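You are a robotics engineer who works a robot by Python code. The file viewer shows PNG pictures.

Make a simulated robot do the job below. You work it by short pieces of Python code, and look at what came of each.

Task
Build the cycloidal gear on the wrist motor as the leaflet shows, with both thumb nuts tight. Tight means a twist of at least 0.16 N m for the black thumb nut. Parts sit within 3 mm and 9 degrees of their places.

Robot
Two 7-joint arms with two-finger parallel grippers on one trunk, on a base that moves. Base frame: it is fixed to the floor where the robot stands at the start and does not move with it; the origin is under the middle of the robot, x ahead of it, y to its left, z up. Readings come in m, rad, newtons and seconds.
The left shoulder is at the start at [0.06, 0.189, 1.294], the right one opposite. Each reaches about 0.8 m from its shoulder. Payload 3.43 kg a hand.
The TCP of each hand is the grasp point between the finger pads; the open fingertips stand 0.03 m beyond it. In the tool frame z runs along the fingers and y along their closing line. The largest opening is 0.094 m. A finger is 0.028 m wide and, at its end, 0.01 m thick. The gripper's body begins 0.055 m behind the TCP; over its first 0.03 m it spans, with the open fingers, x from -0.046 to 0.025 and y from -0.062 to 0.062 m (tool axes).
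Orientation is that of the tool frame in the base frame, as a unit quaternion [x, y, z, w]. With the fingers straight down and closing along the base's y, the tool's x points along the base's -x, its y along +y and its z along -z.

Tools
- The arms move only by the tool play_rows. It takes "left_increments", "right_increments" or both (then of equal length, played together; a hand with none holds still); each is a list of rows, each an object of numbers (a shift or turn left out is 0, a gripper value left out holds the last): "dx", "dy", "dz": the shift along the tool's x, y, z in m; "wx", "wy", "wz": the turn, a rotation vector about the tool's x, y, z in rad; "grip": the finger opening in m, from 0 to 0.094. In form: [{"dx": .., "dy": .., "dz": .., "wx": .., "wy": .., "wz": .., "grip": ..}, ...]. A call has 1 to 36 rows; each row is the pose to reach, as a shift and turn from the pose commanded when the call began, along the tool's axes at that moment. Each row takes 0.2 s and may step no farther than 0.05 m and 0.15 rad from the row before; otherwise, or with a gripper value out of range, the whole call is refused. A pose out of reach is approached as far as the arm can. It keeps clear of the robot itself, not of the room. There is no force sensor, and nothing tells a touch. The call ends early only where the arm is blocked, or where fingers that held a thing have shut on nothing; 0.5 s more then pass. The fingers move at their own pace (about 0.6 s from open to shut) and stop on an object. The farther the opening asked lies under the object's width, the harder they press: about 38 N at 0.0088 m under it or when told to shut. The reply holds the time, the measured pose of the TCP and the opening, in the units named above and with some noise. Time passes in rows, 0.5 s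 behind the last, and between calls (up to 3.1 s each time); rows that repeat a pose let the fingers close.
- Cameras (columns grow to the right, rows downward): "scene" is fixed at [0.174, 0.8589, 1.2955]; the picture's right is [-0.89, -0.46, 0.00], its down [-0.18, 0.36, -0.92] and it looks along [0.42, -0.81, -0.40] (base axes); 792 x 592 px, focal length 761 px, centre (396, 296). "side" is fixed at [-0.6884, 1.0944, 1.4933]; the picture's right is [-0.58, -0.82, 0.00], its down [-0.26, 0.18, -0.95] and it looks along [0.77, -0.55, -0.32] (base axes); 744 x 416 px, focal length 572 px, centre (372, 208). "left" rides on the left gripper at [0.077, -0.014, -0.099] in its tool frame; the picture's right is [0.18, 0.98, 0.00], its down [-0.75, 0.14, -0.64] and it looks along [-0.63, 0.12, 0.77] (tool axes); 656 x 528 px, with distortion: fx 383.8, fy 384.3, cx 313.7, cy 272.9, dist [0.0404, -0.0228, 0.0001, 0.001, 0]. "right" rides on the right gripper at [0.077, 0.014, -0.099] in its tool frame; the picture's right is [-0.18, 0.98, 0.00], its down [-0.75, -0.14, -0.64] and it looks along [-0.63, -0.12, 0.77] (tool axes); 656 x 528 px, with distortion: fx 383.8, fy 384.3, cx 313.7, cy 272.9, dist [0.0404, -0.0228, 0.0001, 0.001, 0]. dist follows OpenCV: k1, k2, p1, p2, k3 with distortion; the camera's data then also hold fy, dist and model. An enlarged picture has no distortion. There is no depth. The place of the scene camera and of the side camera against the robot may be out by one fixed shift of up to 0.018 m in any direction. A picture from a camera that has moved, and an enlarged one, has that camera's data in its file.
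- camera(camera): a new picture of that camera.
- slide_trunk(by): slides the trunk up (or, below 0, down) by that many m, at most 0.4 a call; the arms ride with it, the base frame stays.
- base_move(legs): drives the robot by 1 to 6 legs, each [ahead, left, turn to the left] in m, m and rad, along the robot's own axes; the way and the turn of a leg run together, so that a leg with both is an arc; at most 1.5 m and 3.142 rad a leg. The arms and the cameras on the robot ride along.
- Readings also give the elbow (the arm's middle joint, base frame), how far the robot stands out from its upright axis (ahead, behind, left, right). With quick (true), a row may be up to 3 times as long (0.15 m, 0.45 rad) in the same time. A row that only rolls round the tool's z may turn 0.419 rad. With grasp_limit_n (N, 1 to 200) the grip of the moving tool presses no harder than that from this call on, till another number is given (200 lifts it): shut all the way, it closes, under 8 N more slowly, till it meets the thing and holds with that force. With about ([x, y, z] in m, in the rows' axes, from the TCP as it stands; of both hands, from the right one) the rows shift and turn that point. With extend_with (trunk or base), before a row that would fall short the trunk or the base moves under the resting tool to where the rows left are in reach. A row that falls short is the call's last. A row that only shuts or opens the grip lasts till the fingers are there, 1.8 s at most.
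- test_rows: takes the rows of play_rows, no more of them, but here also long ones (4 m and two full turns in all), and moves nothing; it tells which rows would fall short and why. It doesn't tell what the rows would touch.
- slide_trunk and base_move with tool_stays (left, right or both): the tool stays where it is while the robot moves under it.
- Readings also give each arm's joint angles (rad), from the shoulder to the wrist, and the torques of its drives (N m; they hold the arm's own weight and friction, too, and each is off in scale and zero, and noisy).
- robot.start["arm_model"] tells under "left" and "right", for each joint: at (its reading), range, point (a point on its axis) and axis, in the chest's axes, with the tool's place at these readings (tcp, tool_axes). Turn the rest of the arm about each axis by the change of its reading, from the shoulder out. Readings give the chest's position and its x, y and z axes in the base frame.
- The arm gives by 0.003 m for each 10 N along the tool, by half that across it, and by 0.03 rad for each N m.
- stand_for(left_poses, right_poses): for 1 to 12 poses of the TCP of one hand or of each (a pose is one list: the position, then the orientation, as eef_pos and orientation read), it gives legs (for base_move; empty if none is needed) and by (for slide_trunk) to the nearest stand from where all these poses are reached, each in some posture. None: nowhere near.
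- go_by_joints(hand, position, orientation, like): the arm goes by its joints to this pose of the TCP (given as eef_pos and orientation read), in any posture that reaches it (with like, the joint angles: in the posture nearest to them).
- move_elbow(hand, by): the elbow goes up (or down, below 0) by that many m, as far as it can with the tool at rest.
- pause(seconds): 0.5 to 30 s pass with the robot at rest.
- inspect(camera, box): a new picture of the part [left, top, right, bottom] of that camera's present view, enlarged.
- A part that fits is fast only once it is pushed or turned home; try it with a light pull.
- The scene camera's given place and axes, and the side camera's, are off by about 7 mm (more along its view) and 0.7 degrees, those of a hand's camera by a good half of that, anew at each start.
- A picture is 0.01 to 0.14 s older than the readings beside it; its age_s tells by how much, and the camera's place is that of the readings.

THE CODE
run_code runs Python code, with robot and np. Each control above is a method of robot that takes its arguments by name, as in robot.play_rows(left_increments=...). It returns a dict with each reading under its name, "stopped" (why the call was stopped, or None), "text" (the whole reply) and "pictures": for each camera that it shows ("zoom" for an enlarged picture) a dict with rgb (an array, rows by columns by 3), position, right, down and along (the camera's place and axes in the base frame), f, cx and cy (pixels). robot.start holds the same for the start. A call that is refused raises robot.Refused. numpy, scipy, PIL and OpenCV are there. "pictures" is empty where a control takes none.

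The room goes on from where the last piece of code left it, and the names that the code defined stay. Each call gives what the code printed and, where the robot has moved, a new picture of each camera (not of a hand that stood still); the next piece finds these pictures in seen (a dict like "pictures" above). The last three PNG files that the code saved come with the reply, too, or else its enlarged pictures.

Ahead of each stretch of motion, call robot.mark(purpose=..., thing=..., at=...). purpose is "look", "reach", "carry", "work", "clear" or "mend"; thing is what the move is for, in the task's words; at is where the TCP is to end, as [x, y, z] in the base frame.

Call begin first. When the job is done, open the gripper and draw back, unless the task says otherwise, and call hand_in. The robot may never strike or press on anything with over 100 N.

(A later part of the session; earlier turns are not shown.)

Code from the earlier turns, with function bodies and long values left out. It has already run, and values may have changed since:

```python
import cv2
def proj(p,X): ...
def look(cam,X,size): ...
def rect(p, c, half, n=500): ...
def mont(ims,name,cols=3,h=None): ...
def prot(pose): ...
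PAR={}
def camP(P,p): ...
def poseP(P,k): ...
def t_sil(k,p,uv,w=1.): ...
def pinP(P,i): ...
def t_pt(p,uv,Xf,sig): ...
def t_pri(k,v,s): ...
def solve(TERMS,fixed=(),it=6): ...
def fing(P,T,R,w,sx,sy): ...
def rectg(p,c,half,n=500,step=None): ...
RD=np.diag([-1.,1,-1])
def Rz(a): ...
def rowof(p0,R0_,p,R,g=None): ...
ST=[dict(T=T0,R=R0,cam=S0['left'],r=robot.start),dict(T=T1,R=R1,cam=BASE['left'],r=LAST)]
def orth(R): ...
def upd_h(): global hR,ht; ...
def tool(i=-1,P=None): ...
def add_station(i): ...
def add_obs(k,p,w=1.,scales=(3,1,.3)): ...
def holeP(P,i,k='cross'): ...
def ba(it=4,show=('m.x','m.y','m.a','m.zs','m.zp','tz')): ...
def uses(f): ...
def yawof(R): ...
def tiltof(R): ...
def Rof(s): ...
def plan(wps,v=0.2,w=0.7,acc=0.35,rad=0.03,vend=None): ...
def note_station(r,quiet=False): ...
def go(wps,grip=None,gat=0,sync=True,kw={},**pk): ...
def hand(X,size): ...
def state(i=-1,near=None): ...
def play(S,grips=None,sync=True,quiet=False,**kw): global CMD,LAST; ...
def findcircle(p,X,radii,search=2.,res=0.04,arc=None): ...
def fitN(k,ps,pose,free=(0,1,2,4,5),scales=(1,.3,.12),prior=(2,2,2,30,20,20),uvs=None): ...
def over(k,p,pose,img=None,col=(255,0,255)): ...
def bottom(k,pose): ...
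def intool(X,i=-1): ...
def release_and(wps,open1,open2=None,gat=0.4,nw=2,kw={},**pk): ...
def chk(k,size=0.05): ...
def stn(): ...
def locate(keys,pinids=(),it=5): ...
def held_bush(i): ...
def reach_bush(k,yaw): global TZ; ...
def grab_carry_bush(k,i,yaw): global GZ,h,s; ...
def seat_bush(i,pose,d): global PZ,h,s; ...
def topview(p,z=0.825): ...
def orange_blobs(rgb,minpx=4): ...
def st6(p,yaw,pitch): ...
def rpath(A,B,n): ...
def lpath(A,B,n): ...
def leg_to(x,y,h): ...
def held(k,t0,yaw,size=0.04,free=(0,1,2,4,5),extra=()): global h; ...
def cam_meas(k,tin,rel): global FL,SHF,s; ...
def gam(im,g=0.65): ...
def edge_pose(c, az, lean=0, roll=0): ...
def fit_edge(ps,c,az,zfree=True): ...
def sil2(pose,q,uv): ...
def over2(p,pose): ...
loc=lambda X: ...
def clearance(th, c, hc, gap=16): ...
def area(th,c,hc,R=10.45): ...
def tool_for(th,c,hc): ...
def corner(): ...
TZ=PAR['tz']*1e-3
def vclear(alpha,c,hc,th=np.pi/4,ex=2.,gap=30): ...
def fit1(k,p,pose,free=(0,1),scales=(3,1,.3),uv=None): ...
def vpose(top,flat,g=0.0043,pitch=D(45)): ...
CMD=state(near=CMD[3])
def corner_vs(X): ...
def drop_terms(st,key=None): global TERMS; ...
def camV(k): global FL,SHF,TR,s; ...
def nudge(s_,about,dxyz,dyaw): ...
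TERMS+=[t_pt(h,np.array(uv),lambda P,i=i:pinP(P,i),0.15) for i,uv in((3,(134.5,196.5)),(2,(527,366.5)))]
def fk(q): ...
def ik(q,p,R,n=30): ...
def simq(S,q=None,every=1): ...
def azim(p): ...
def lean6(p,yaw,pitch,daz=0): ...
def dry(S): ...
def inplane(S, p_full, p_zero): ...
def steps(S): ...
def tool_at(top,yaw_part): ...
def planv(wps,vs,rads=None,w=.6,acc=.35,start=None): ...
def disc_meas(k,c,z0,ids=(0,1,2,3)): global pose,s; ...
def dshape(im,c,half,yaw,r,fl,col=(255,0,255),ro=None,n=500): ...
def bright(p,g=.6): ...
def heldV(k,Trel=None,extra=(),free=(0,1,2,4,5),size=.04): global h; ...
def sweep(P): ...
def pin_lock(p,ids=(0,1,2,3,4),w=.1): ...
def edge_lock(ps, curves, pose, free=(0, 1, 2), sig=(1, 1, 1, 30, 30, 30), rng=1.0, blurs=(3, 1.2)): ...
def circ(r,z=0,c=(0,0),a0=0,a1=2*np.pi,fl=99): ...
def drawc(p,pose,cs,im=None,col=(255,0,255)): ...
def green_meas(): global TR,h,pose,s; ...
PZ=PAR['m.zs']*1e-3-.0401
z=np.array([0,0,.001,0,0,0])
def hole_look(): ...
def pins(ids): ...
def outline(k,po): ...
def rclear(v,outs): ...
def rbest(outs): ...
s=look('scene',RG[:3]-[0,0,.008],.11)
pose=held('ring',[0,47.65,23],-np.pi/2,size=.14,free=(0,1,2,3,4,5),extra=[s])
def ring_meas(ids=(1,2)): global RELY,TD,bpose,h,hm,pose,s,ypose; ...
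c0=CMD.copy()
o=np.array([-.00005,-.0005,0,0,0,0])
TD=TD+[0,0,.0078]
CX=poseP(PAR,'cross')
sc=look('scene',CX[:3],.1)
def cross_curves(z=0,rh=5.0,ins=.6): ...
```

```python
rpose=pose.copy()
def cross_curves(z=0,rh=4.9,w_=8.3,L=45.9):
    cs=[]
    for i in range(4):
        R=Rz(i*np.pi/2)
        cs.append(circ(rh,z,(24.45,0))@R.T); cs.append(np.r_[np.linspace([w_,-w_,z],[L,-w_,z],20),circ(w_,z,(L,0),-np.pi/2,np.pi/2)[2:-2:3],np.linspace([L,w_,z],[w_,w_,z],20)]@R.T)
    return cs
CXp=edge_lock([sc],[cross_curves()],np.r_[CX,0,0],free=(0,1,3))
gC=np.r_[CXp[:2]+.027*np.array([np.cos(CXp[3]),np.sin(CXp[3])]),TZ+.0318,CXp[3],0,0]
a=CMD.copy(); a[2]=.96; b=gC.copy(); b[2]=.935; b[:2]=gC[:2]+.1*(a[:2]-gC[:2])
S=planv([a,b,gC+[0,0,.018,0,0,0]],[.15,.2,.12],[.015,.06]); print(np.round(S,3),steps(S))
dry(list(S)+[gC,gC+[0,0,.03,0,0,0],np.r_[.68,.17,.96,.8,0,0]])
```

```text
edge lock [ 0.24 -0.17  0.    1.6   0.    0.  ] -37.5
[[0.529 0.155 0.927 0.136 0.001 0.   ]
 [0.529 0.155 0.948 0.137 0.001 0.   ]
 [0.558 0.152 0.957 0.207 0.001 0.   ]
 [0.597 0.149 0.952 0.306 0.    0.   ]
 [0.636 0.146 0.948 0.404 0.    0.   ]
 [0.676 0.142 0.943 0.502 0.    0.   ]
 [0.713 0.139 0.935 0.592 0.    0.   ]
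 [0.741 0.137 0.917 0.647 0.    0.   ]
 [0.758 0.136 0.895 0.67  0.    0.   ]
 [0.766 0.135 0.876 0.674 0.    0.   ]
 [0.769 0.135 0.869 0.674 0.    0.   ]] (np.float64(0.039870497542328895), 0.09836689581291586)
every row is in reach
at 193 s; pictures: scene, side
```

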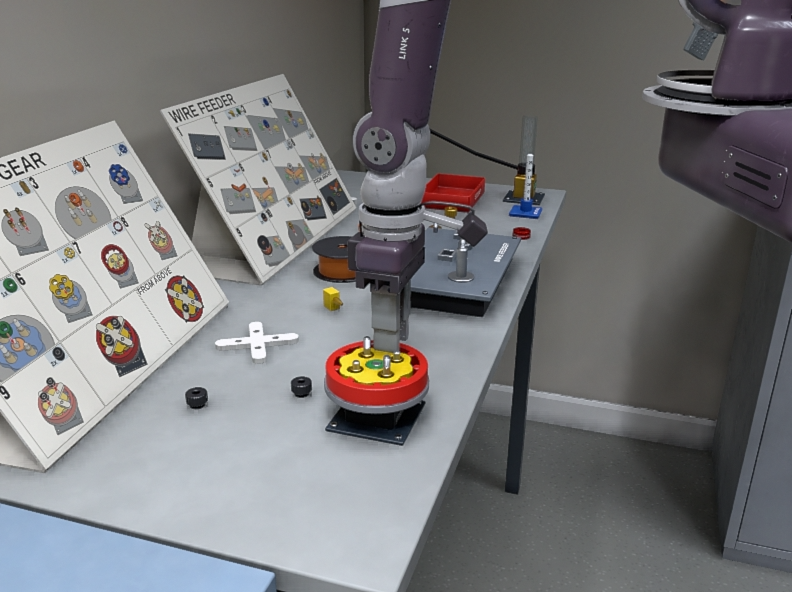

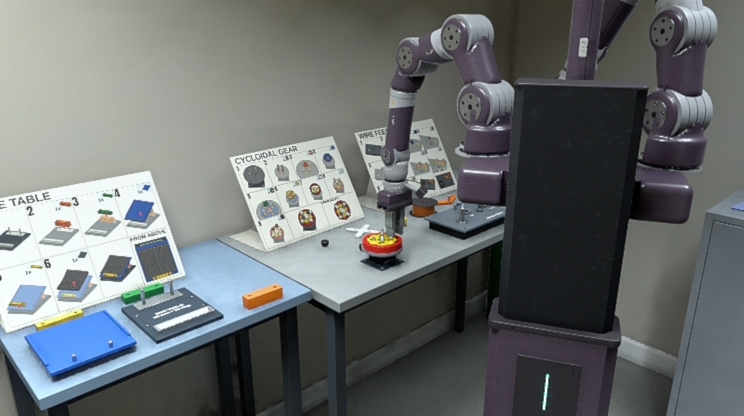

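```python
robot.mark(purpose='reach',thing='white cross',at=[float(x) for x in gC[:3]])
r=play(S,{3:.036})
def lock2(p,cs,pose,free,sig,rng=1.):
    return edge_lock([p],[cs],pose,free=free,sig=sig,rng=rng,blurs=(8,3,1.5))
h=hand(CXp[:3],.11); cp=lock2(h,cross_curves(),CXp,(0,1,3),(2,2,1,15,1,1)); print(intool(cp),np.degrees(cp[3]-yawof(tool(-1,PAR)[1])))
mont([drawc(h,cp,cross_curves(),h['rgb'].copy())],'a.png',1)
```

```text
st83 t=195.1 at [768.4 134.9 870.5] yaw 38.44 err [-0.3  0.2  1.1 -3.  -1.6  2.2] eef-cam [-0.  -0.2 -0.2] w 0.0363 
   q [0.955, 1.627, 0.15, 0.452, 0.003, 0.911, 0.658] tau [-0.59, -18.38, -9.81, -3.87, 0.19, 0.01, -0.32] chest z 1.2909
edge lock [0.28 0.22 0.   1.72 0.   0.  ] -40.7
[26.5198 -0.5229 42.8999] 0.2610393940637233
at 195 s; pictures: scene, left, side, a.png
```

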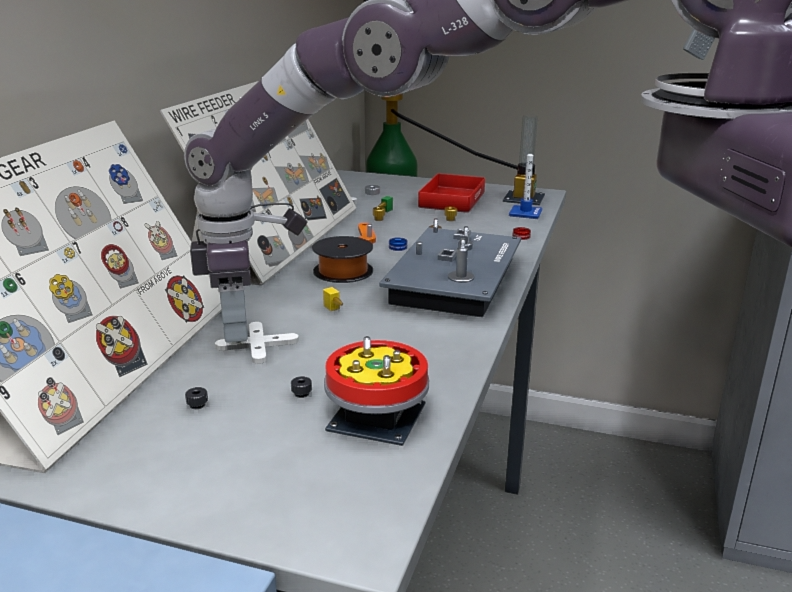

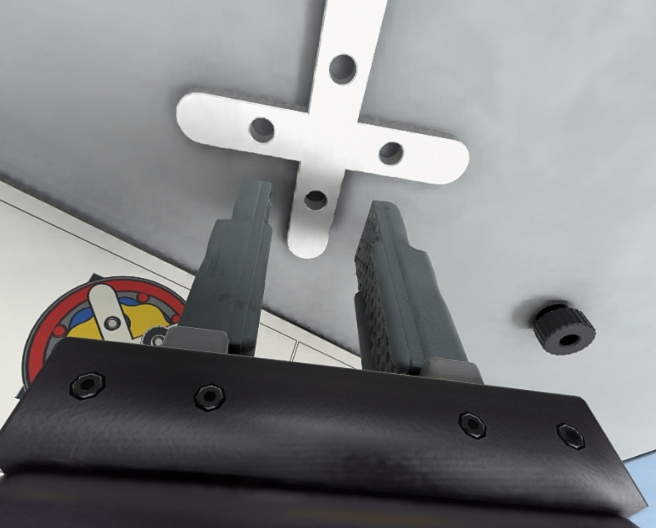

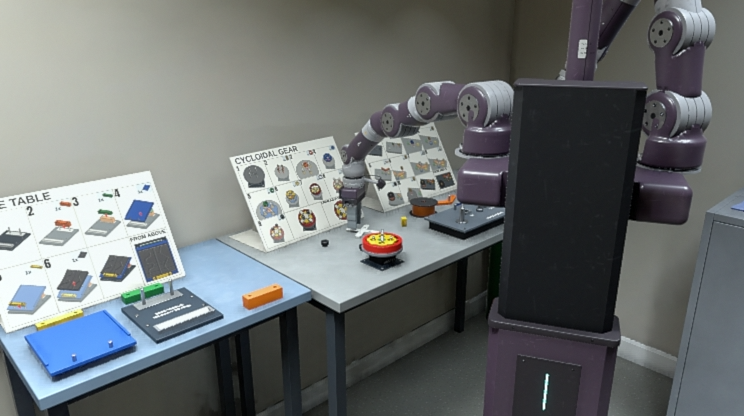

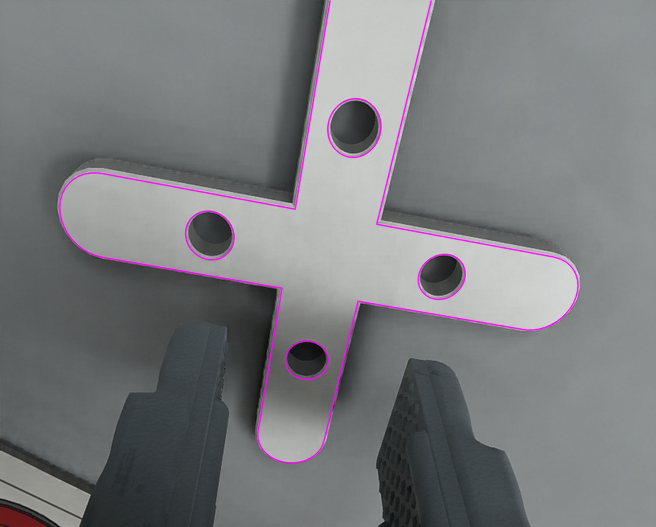

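```python
p_,R_=tool(-1,PAR); g=CMD.copy(); g[:3]+=R_@np.array([-.0002,-.0003,0]); g[2]-=.0183; g[3]+=.003
S=list(planv([g],[.1]))+[g]; r=play(S,{len(S)-1:0.0},grasp_limit_n=30)
add_station(len(ST)-1); p_,R_=tool(-1,PAR); h=hand(cp[:3],.075); cp=lock2(h,cross_curves(),cp,(0,1,2,3),(1.5,1.5,1,15,1,1)); print(intool(cp),np.degrees(cp[3]-yawof(R_)))
ims=[]
for i in range(4):
    X=cp[:3]+prot(cp)@Rz(i*np.pi/2)@[.02445,0,0]; hh=hand(X,.02); ims.append(dshape(rect(camP(PAR,hh),X,.007),[0,0],7,0,4.9,99))
mont(ims,'b.png',4); mont([drawc(h,cp,cross_curves(),h['rgb'].copy())],'a.png',1)
```

```text
st84 t=197.0 at [769.6 133.9 851.6] yaw 38.69 err [ 0.7 -0.7  0.2 -0.8  2.5 -1.1] eef-cam [-0.3  0.5  0.4] w 0.017 
   q [0.951, 1.784, -0.024, 0.454, -0.003, 0.925, 0.674] tau [-0.75, -17.75, -10.09, -4.12, 0.11, 0.08, -0.29] chest z 1.2905
edge lock [ 0.76 -1.5   0.63 -3.06  0.    0.  ] -32.6
[27.2329  0.1501 22.6289] -0.20392456248986843
at 197 s; pictures: scene, left, side, b.png, a.png
```

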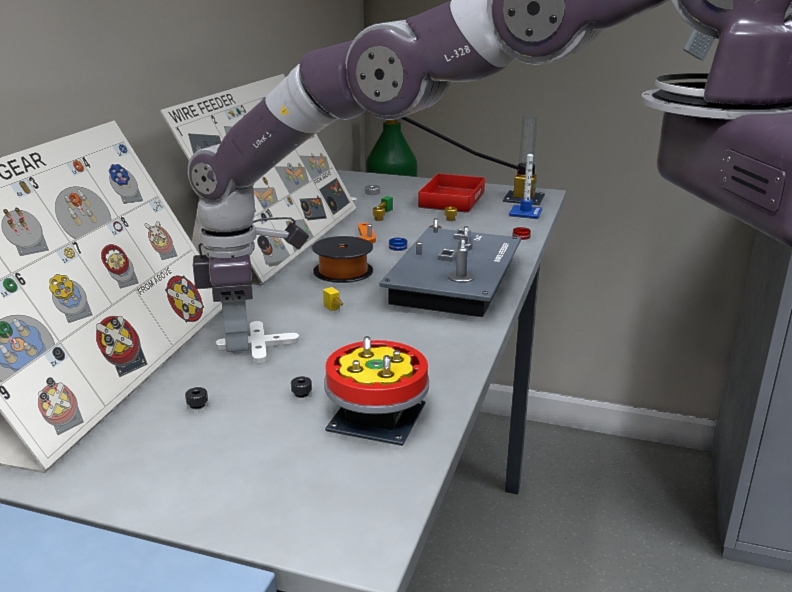

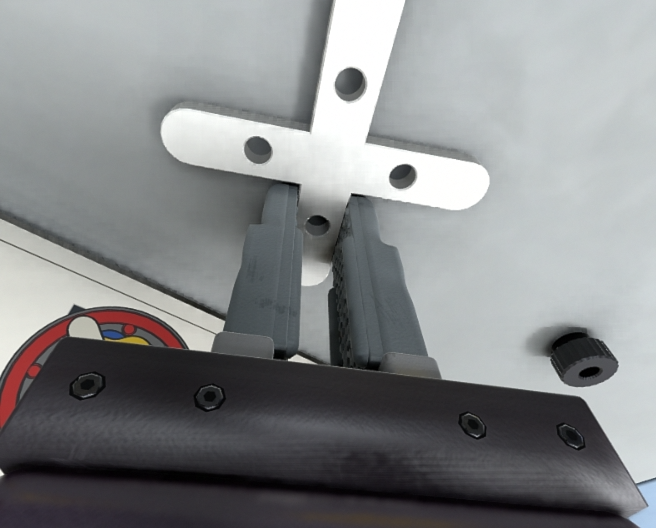

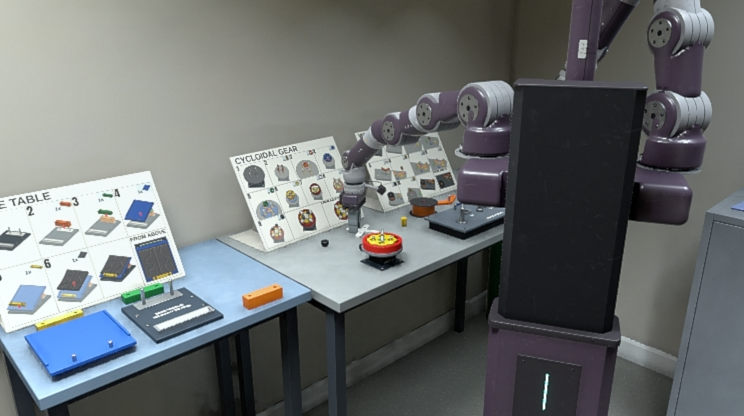

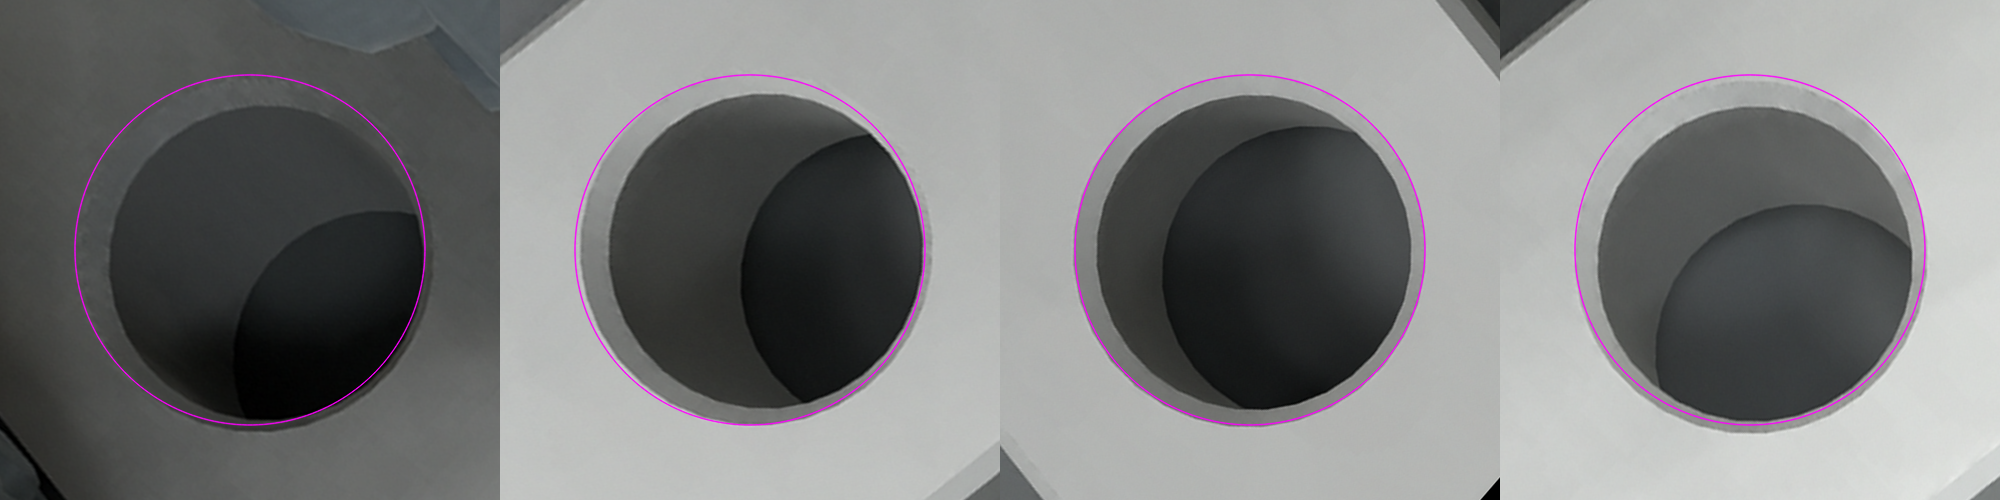

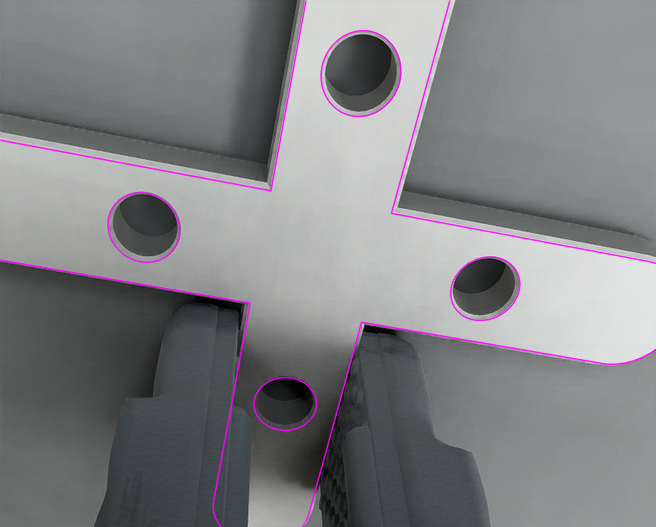

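```python
def hole_cs(i,ah):
    c=24.45*np.array([np.cos(i*np.pi/2),np.sin(i*np.pi/2)]); return [circ(4.9,0,c),circ(4.4,-.5,c),circ(4.4,-7.5,c,ah-.7,ah+.7)]
def cross_fit(cp,scene=False,free=(0,1,2,3,4,5)):
    global s
    ps=[];cs=[]
    for i in range(4):
        X=cp[:3]+prot(cp)@Rz(i*np.pi/2)@[.02445,0,0]; hh=hand(X,.02); v=X-camP(PAR,hh)['position']; ps.append(hh); cs.append(hole_cs(i,np.arctan2(v[1],v[0])-cp[3])[:2 if scene else 3])
    if scene:
        s=look('scene',cp[:3],.05); ps.append(s); cs.append([c for i in scene for c in hole_cs(i,0)[:2]])
    cp=edge_lock(ps,cs,cp,free=free,sig=(.7,.7,.7,10,10,10),rng=.5,blurs=(2.5,.8))
    mont([cv2.resize(drawc(p,cp,c,p['rgb'].copy()),(600,480)) for p,c in zip(ps,cs)],'a.png',3); return cp
cp=cross_fit(cp); TD=R_.T@(cp[:3]-p_); RELY=cp[3]-yawof(R_); RREL=R_.T@prot(cp); print(TD*1e3,RELY,cp[4:],tiltof(R_))
SHF=pinP(PAR,4); MA=PAR['m.a']*1e-3; ZS=PAR['m.zs']*1e-3
fin=tool_at(np.r_[SHF[:2],PZ+.029],MA+np.pi/2); pre=tool_at(np.r_[SHF[:2],ZS+.008+.005],MA+np.pi/2)
robot.mark(purpose='carry',thing='white cross',at=[float(x) for x in fin[:3]])
b=pre.copy(); b[2]=.962
S=planv([CMD+[-.002,0,.035,0,0,0],np.r_[.69,.165,.96,.77,0,0],b,pre],[.12,.18,.18,.05],[.025,.04,.012],acc=.3); r=play(S)
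def cross_meas(ids=(0,2),scene=(1,2)):
    global cp,TD,RREL
    add_station(len(ST)-1); p_,R_=tool(-1,PAR); Rw=R_@RREL@RD
    # the seated ring fixes the hand camera's place
    hr=hand(rpose[:3],.13); pr=fitN('ring',[hr],rpose,free=(0,1,2,3),scales=(2,1,.3,.12),prior=(2,2,1,4,1,1)); print('ring seen',(pr-rpose)*1e3)
    for a_ in np.arange(4)*np.pi/2:
        L=np.array([.045*np.cos(a_),.045*np.sin(a_),0]); TERMS.append(t_pt(hr,proj(camP(PAR,hr),pr[:3]+prot(pr)@L)[0],lambda P,X=rpose[:3]+prot(rpose)@L-SHF0:pinP(P,4)+X,.1))
    upd_h(); ba(3,[]); p_,R_=tool(-1,PAR); Rw=R_@RREL@RD
    cp=cross_fit(np.r_[p_+R_@TD,yawof(Rw),tiltof(Rw)],scene); TD=R_.T@(cp[:3]-p_); RREL=R_.T@prot(cp)
    print('in tool',TD*1e3,'tilt',cp[4:],'yaw err',np.degrees(PAR['m.a']*1e-3+np.pi/2-cp[3]),'bottom above seat',(cp[2]-.008-PZ-.021)*1e3)
    dd=np.array([pinP(PAR,(i+1)%4)-(cp[:3]+prot(cp)@Rz(i*np.pi/2)@[.02445,0,-.008]) for i in range(4)]); print('pin - hole bottom',(dd*1e3).round(2)); return dd
SHF0=pinP(PAR,4); dd=cross_meas()
```

```text
edge lock [ 0.04  0.11 -0.52 -1.96  0.71 -1.19] -39.7
[27.1375  0.2097 23.1501] -0.005520160100770943 [ 0.0007 -0.0012] [0.0017 0.0002]
st85 t=199.8 at [539.3 224.8 944.5] yaw 53.96 err [-0.   0.6 -1.6  0.9 -3.  -4.1] eef-cam [-0.4  0.9 -0.3] w 0.0167 
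   q [1.241, 0.656, 0.702, 1.67, 0.038, 0.108, 0.607] tau [-0.66, -12.87, -7.19, -0.72, -0.01, -0.02, -0.24] chest z 1.2905
fit ring [(642, 1541)]
ring seen [ 0.2893 -0.4704 -1.2582 -0.4197  0.      0.    ]
cost 771.1 
left [ 0.0997 -2.6661 -0.178   4.7166 -3.4182  1.0473] scene [-2.2891 -2.0168 15.2893 -3.0581 14.6713 -0.7521]
edge lock [ 0.03 -0.08 -0.05  1.83 -3.28  0.92] -46.6
in tool [27.1814  0.1373 23.1967] tilt [-0.0048 -0.0044] yaw err -0.13476665035013474 bottom above seat 23.816638791322692
pin - hole bottom [[ -0.22  -0.09 -16.69]
 [ -0.21  -0.    -4.61]
 [ -0.29   0.01 -16.75]
 [ -0.31  -0.07  -4.92]]
at 200 s; pictures: scene, left, side, a.png
```

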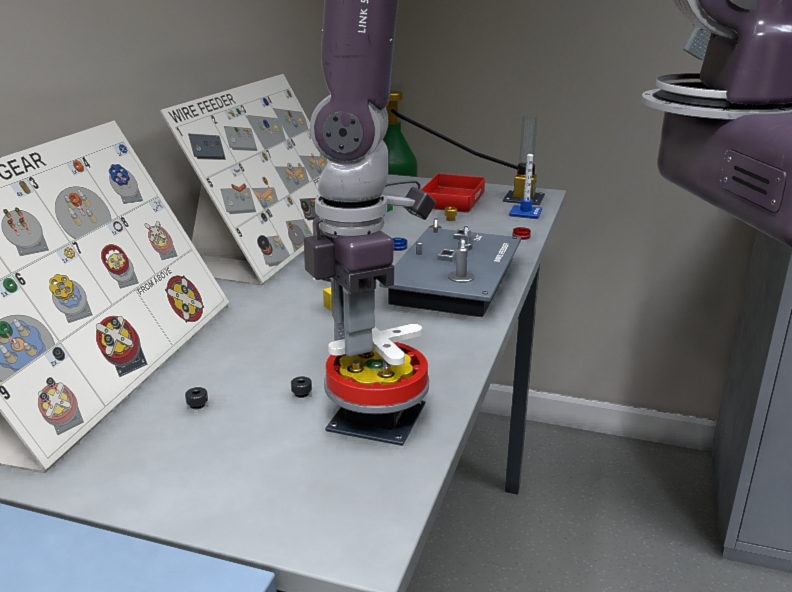

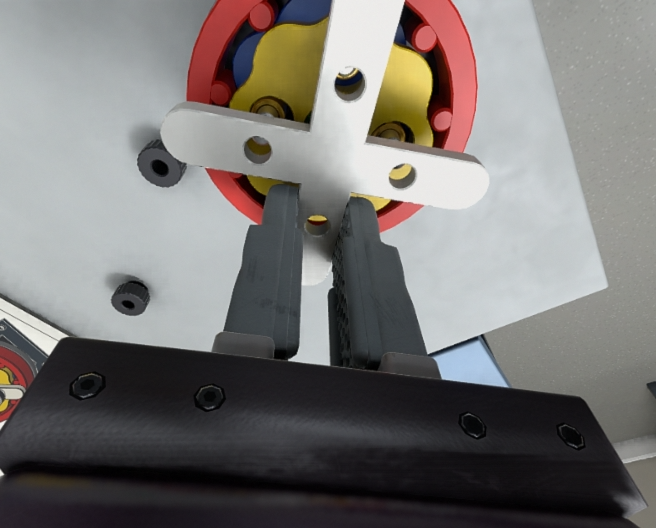

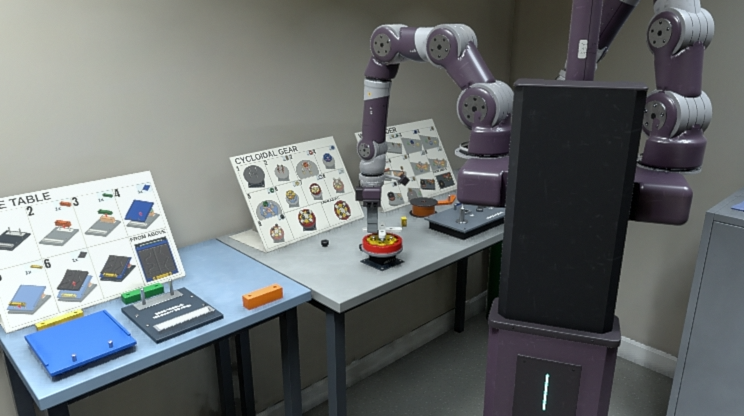

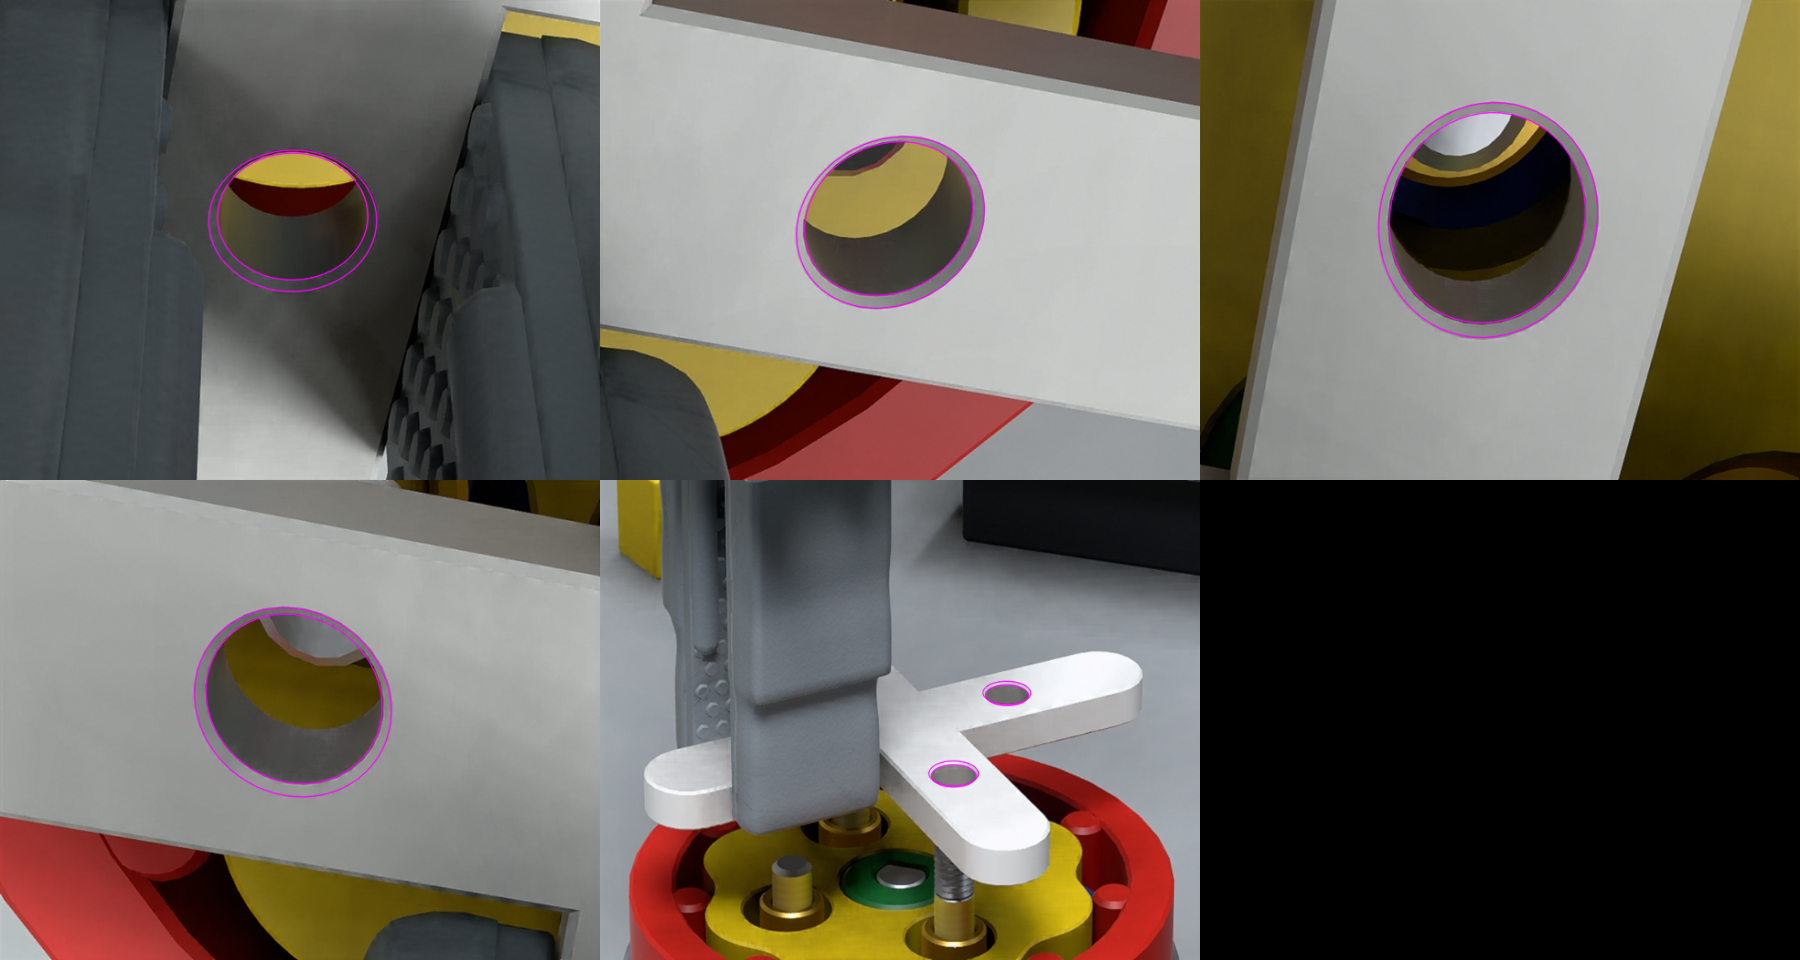

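```python
c0=CMD.copy(); r=play([c0-1.2*z,c0-2.8*z,c0-3.8*z],sync=False); dd=cross_meas()
```

```text
st86 t=200.7 at [538.8 224.3 941.3] yaw 53.94 err [-0.5 -0.1 -0.6  0.3 -2.9 -4.9] eef-cam [-0.2 -0.6  0.9] w 0.0167 
   q [1.239, 0.667, 0.705, 1.662, 0.042, 0.101, 0.606] tau [-0.89, -12.61, -7.21, -0.84, 0.17, -0.01, -0.32] chest z 1.2905
fit ring [(630, 1495)]
ring seen [ 0.0603  0.6026 -1.4074 -0.5409  0.      0.    ]
cost 767.4 
left [ 0.097  -2.6583 -0.2165  4.7361 -3.3891  1.0226] scene [-2.2785 -2.0098 15.2355 -3.0619 14.6533 -0.77  ]
edge lock [-0.01 -0.02  0.04  0.41  2.47  1.4 ] -45.8
in tool [27.2019  0.1304 23.155 ] tilt [-0.0052 -0.005 ] yaw err -0.21228054437659685 bottom above seat 19.604390029631563
pin - hole bottom [[  0.26   0.02 -12.5 ]
 [  0.26   0.15  -0.39]
 [  0.13   0.16 -12.56]
 [  0.13   0.03  -0.74]]
at 201 s; pictures: scene, left, side, a.png
```

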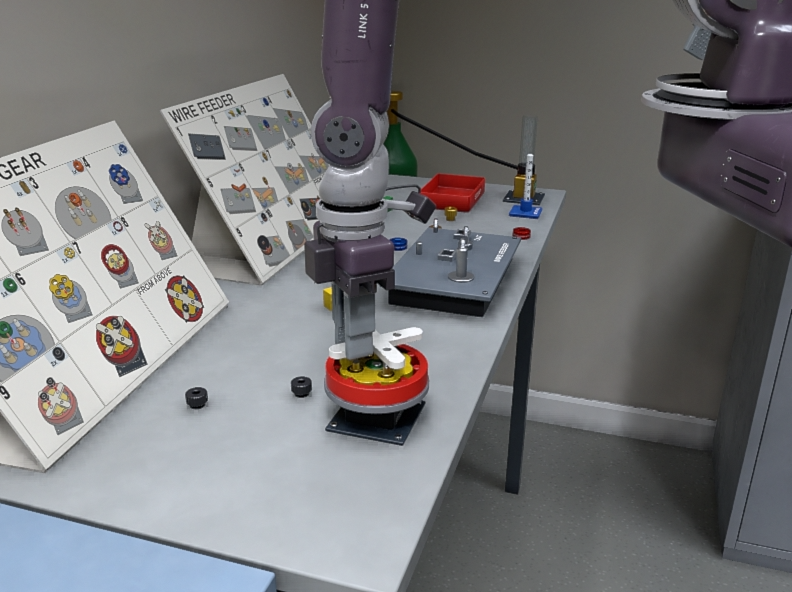

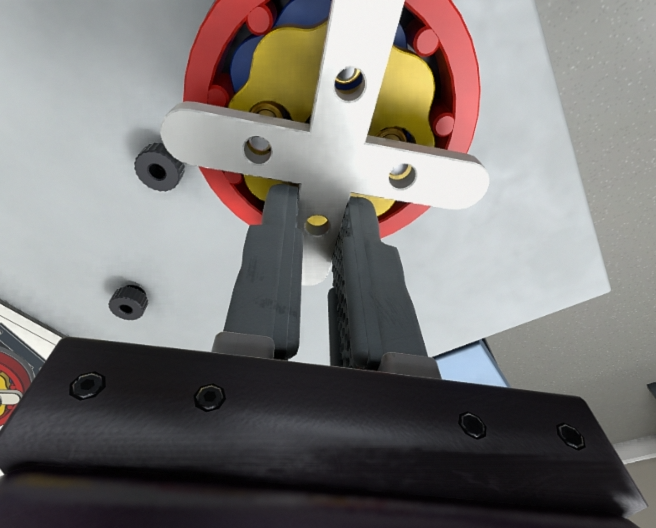

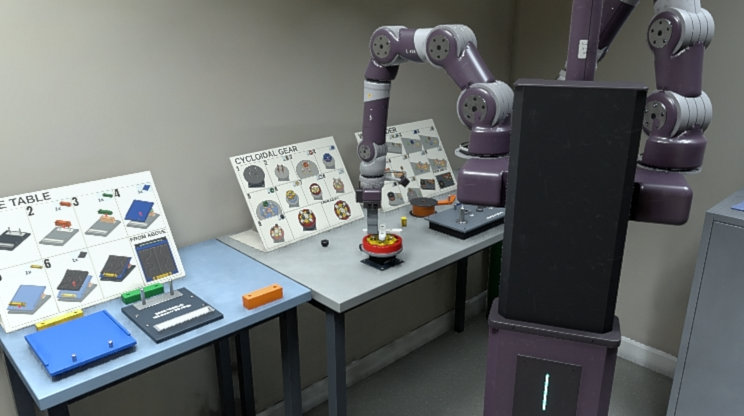

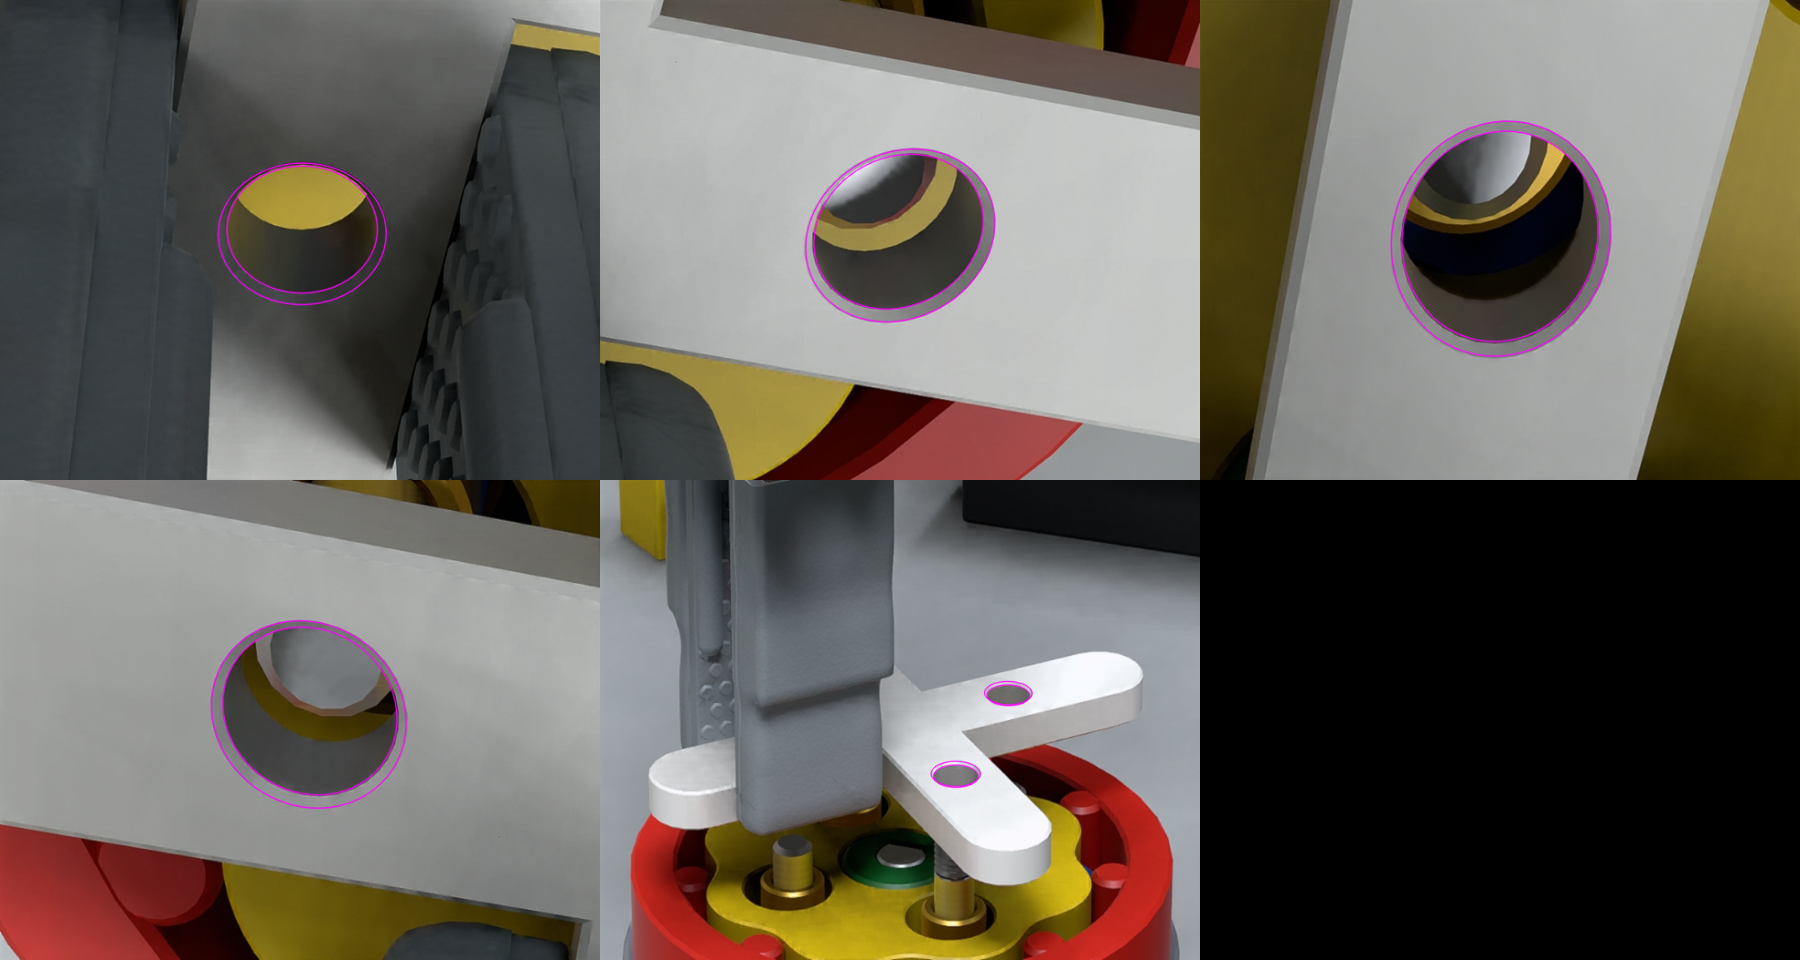

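```python
c0=nudge(CMD,cp[:3],np.array([.00008,.00004,0]),-.002); r=play([c0-.8*z,c0-2*z,c0-3.5*z],sync=False); dd=cross_meas()
```

```text
st87 t=201.6 at [538.9 224.1 938.7] yaw 53.87 err [-0.5 -0.3  0.4  1.1 -2.5 -4.6] eef-cam [-0.   0.2 -0.4] w 0.0167 
   q [1.239, 0.677, 0.705, 1.653, 0.042, 0.101, 0.606] tau [-1.01, -12.07, -7.27, -1.26, 0.11, -0.12, -0.23] chest z 1.2911
fit ring [(641, 1527)]
ring seen [-0.9303 -0.3444  0.4873 -1.1942  0.      0.    ]
cost 776.4 
left [ 0.0875 -2.6687 -0.2062  4.7085 -3.3397  0.9783] scene [-2.2372 -2.0009 15.2799 -3.0576 14.6384 -0.7781]
edge lock [ 0.02  0.03 -0.14 -0.46  0.52 -2.91] -45.6
in tool [27.1689  0.1367 23.2903] tilt [-0.0039 -0.0079] yaw err -0.07527848660035098 bottom above seat 16.539810823190354
pin - hole bottom [[-0.66  0.09 -9.5 ]
 [-0.64  0.13  2.71]
 [-0.69  0.16 -9.42]
 [-0.71  0.11  2.29]]
at 202 s; pictures: scene, side, a.png
```

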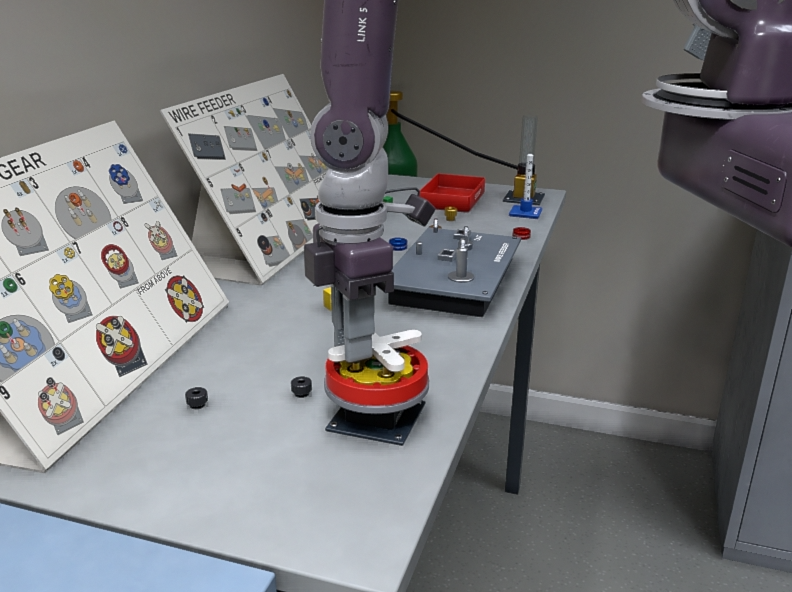

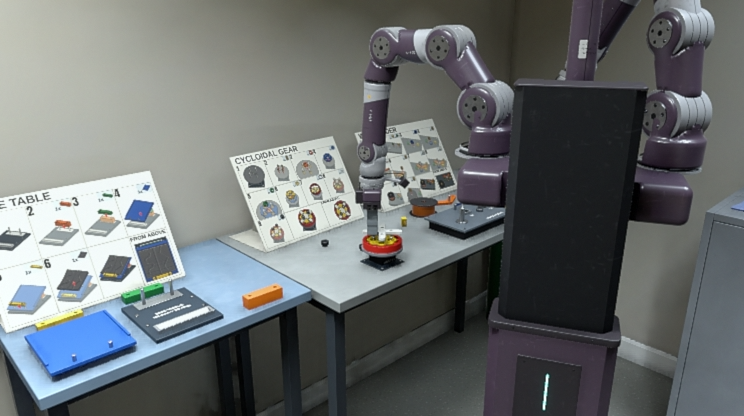

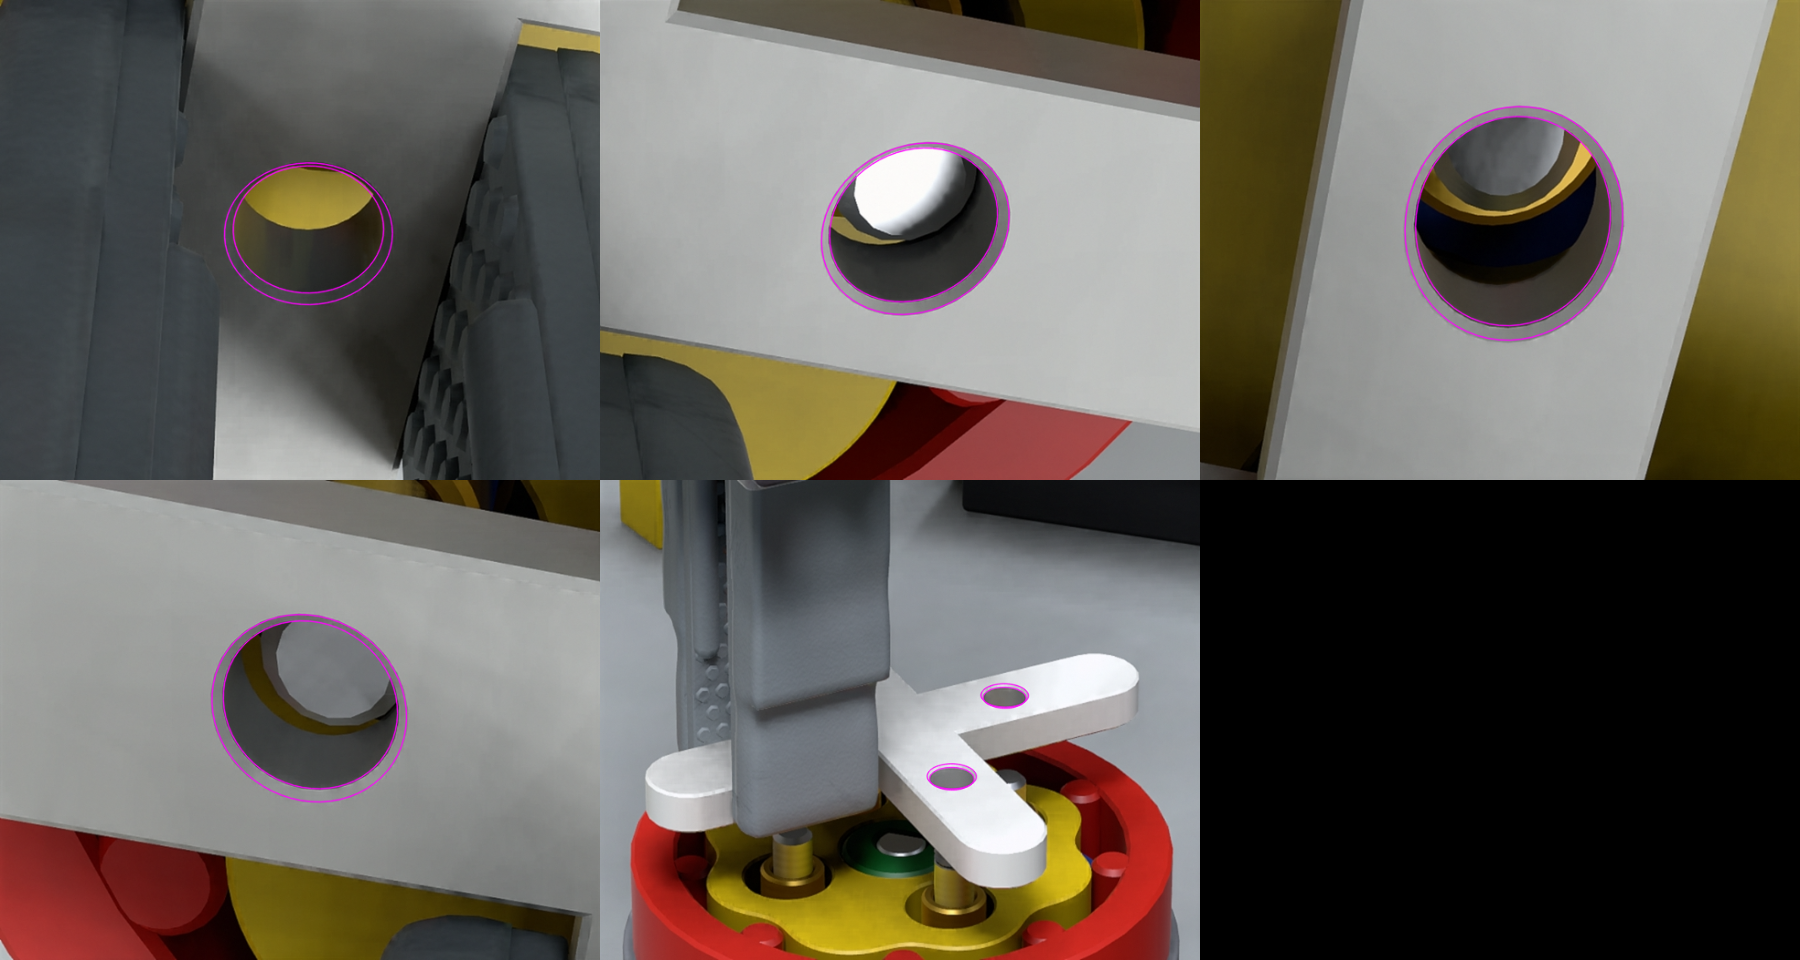

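```python
c0=CMD.copy(); o=np.array([-.00035,.00005,0,0,0,0]); r=play([c0+o-.7*z,c0+o-2.7*z,c0+o-5.5*z,c0+o-8*z,c0+o-10*z,c0+o-12*z],sync=False); dd=cross_meas()
```

```text
st88 t=203.2 at [538.7 225.  926.1] yaw 53.87 err [-0.4  0.5 -0.3  1.2 -1.9 -5.3] eef-cam [ 0.1 -0.3 -0.4] w 0.0167 
   q [1.239, 0.716, 0.714, 1.625, 0.051, 0.082, 0.595] tau [-0.74, -12.76, -7.0, -0.63, 0.16, -0.02, -0.29] chest z 1.2911
fit ring [(680, 1578)]
ring seen [-0.8878  0.7345 -0.2729 -0.3782  0.      0.    ]
cost 780.9 
left [ 0.074  -2.6749 -0.2227  4.7147 -3.2937  0.9482] scene [-2.1987 -1.9976 15.2657 -3.0573 14.613  -0.7945]
edge lock [ 0.   -0.06  0.1   0.28 -2.62  2.67] -40.8
in tool [27.2169  0.0978 23.1855] tilt [-0.0058 -0.0067] yaw err -0.05334816322717051 bottom above seat 4.484616314481622
pin - hole bottom [[-0.22 -0.18  2.61]
 [-0.2  -0.15 14.77]
 [-0.24 -0.13  2.58]
 [-0.26 -0.16 14.34]]
at 203 s; pictures: scene, left, side, a.png
```

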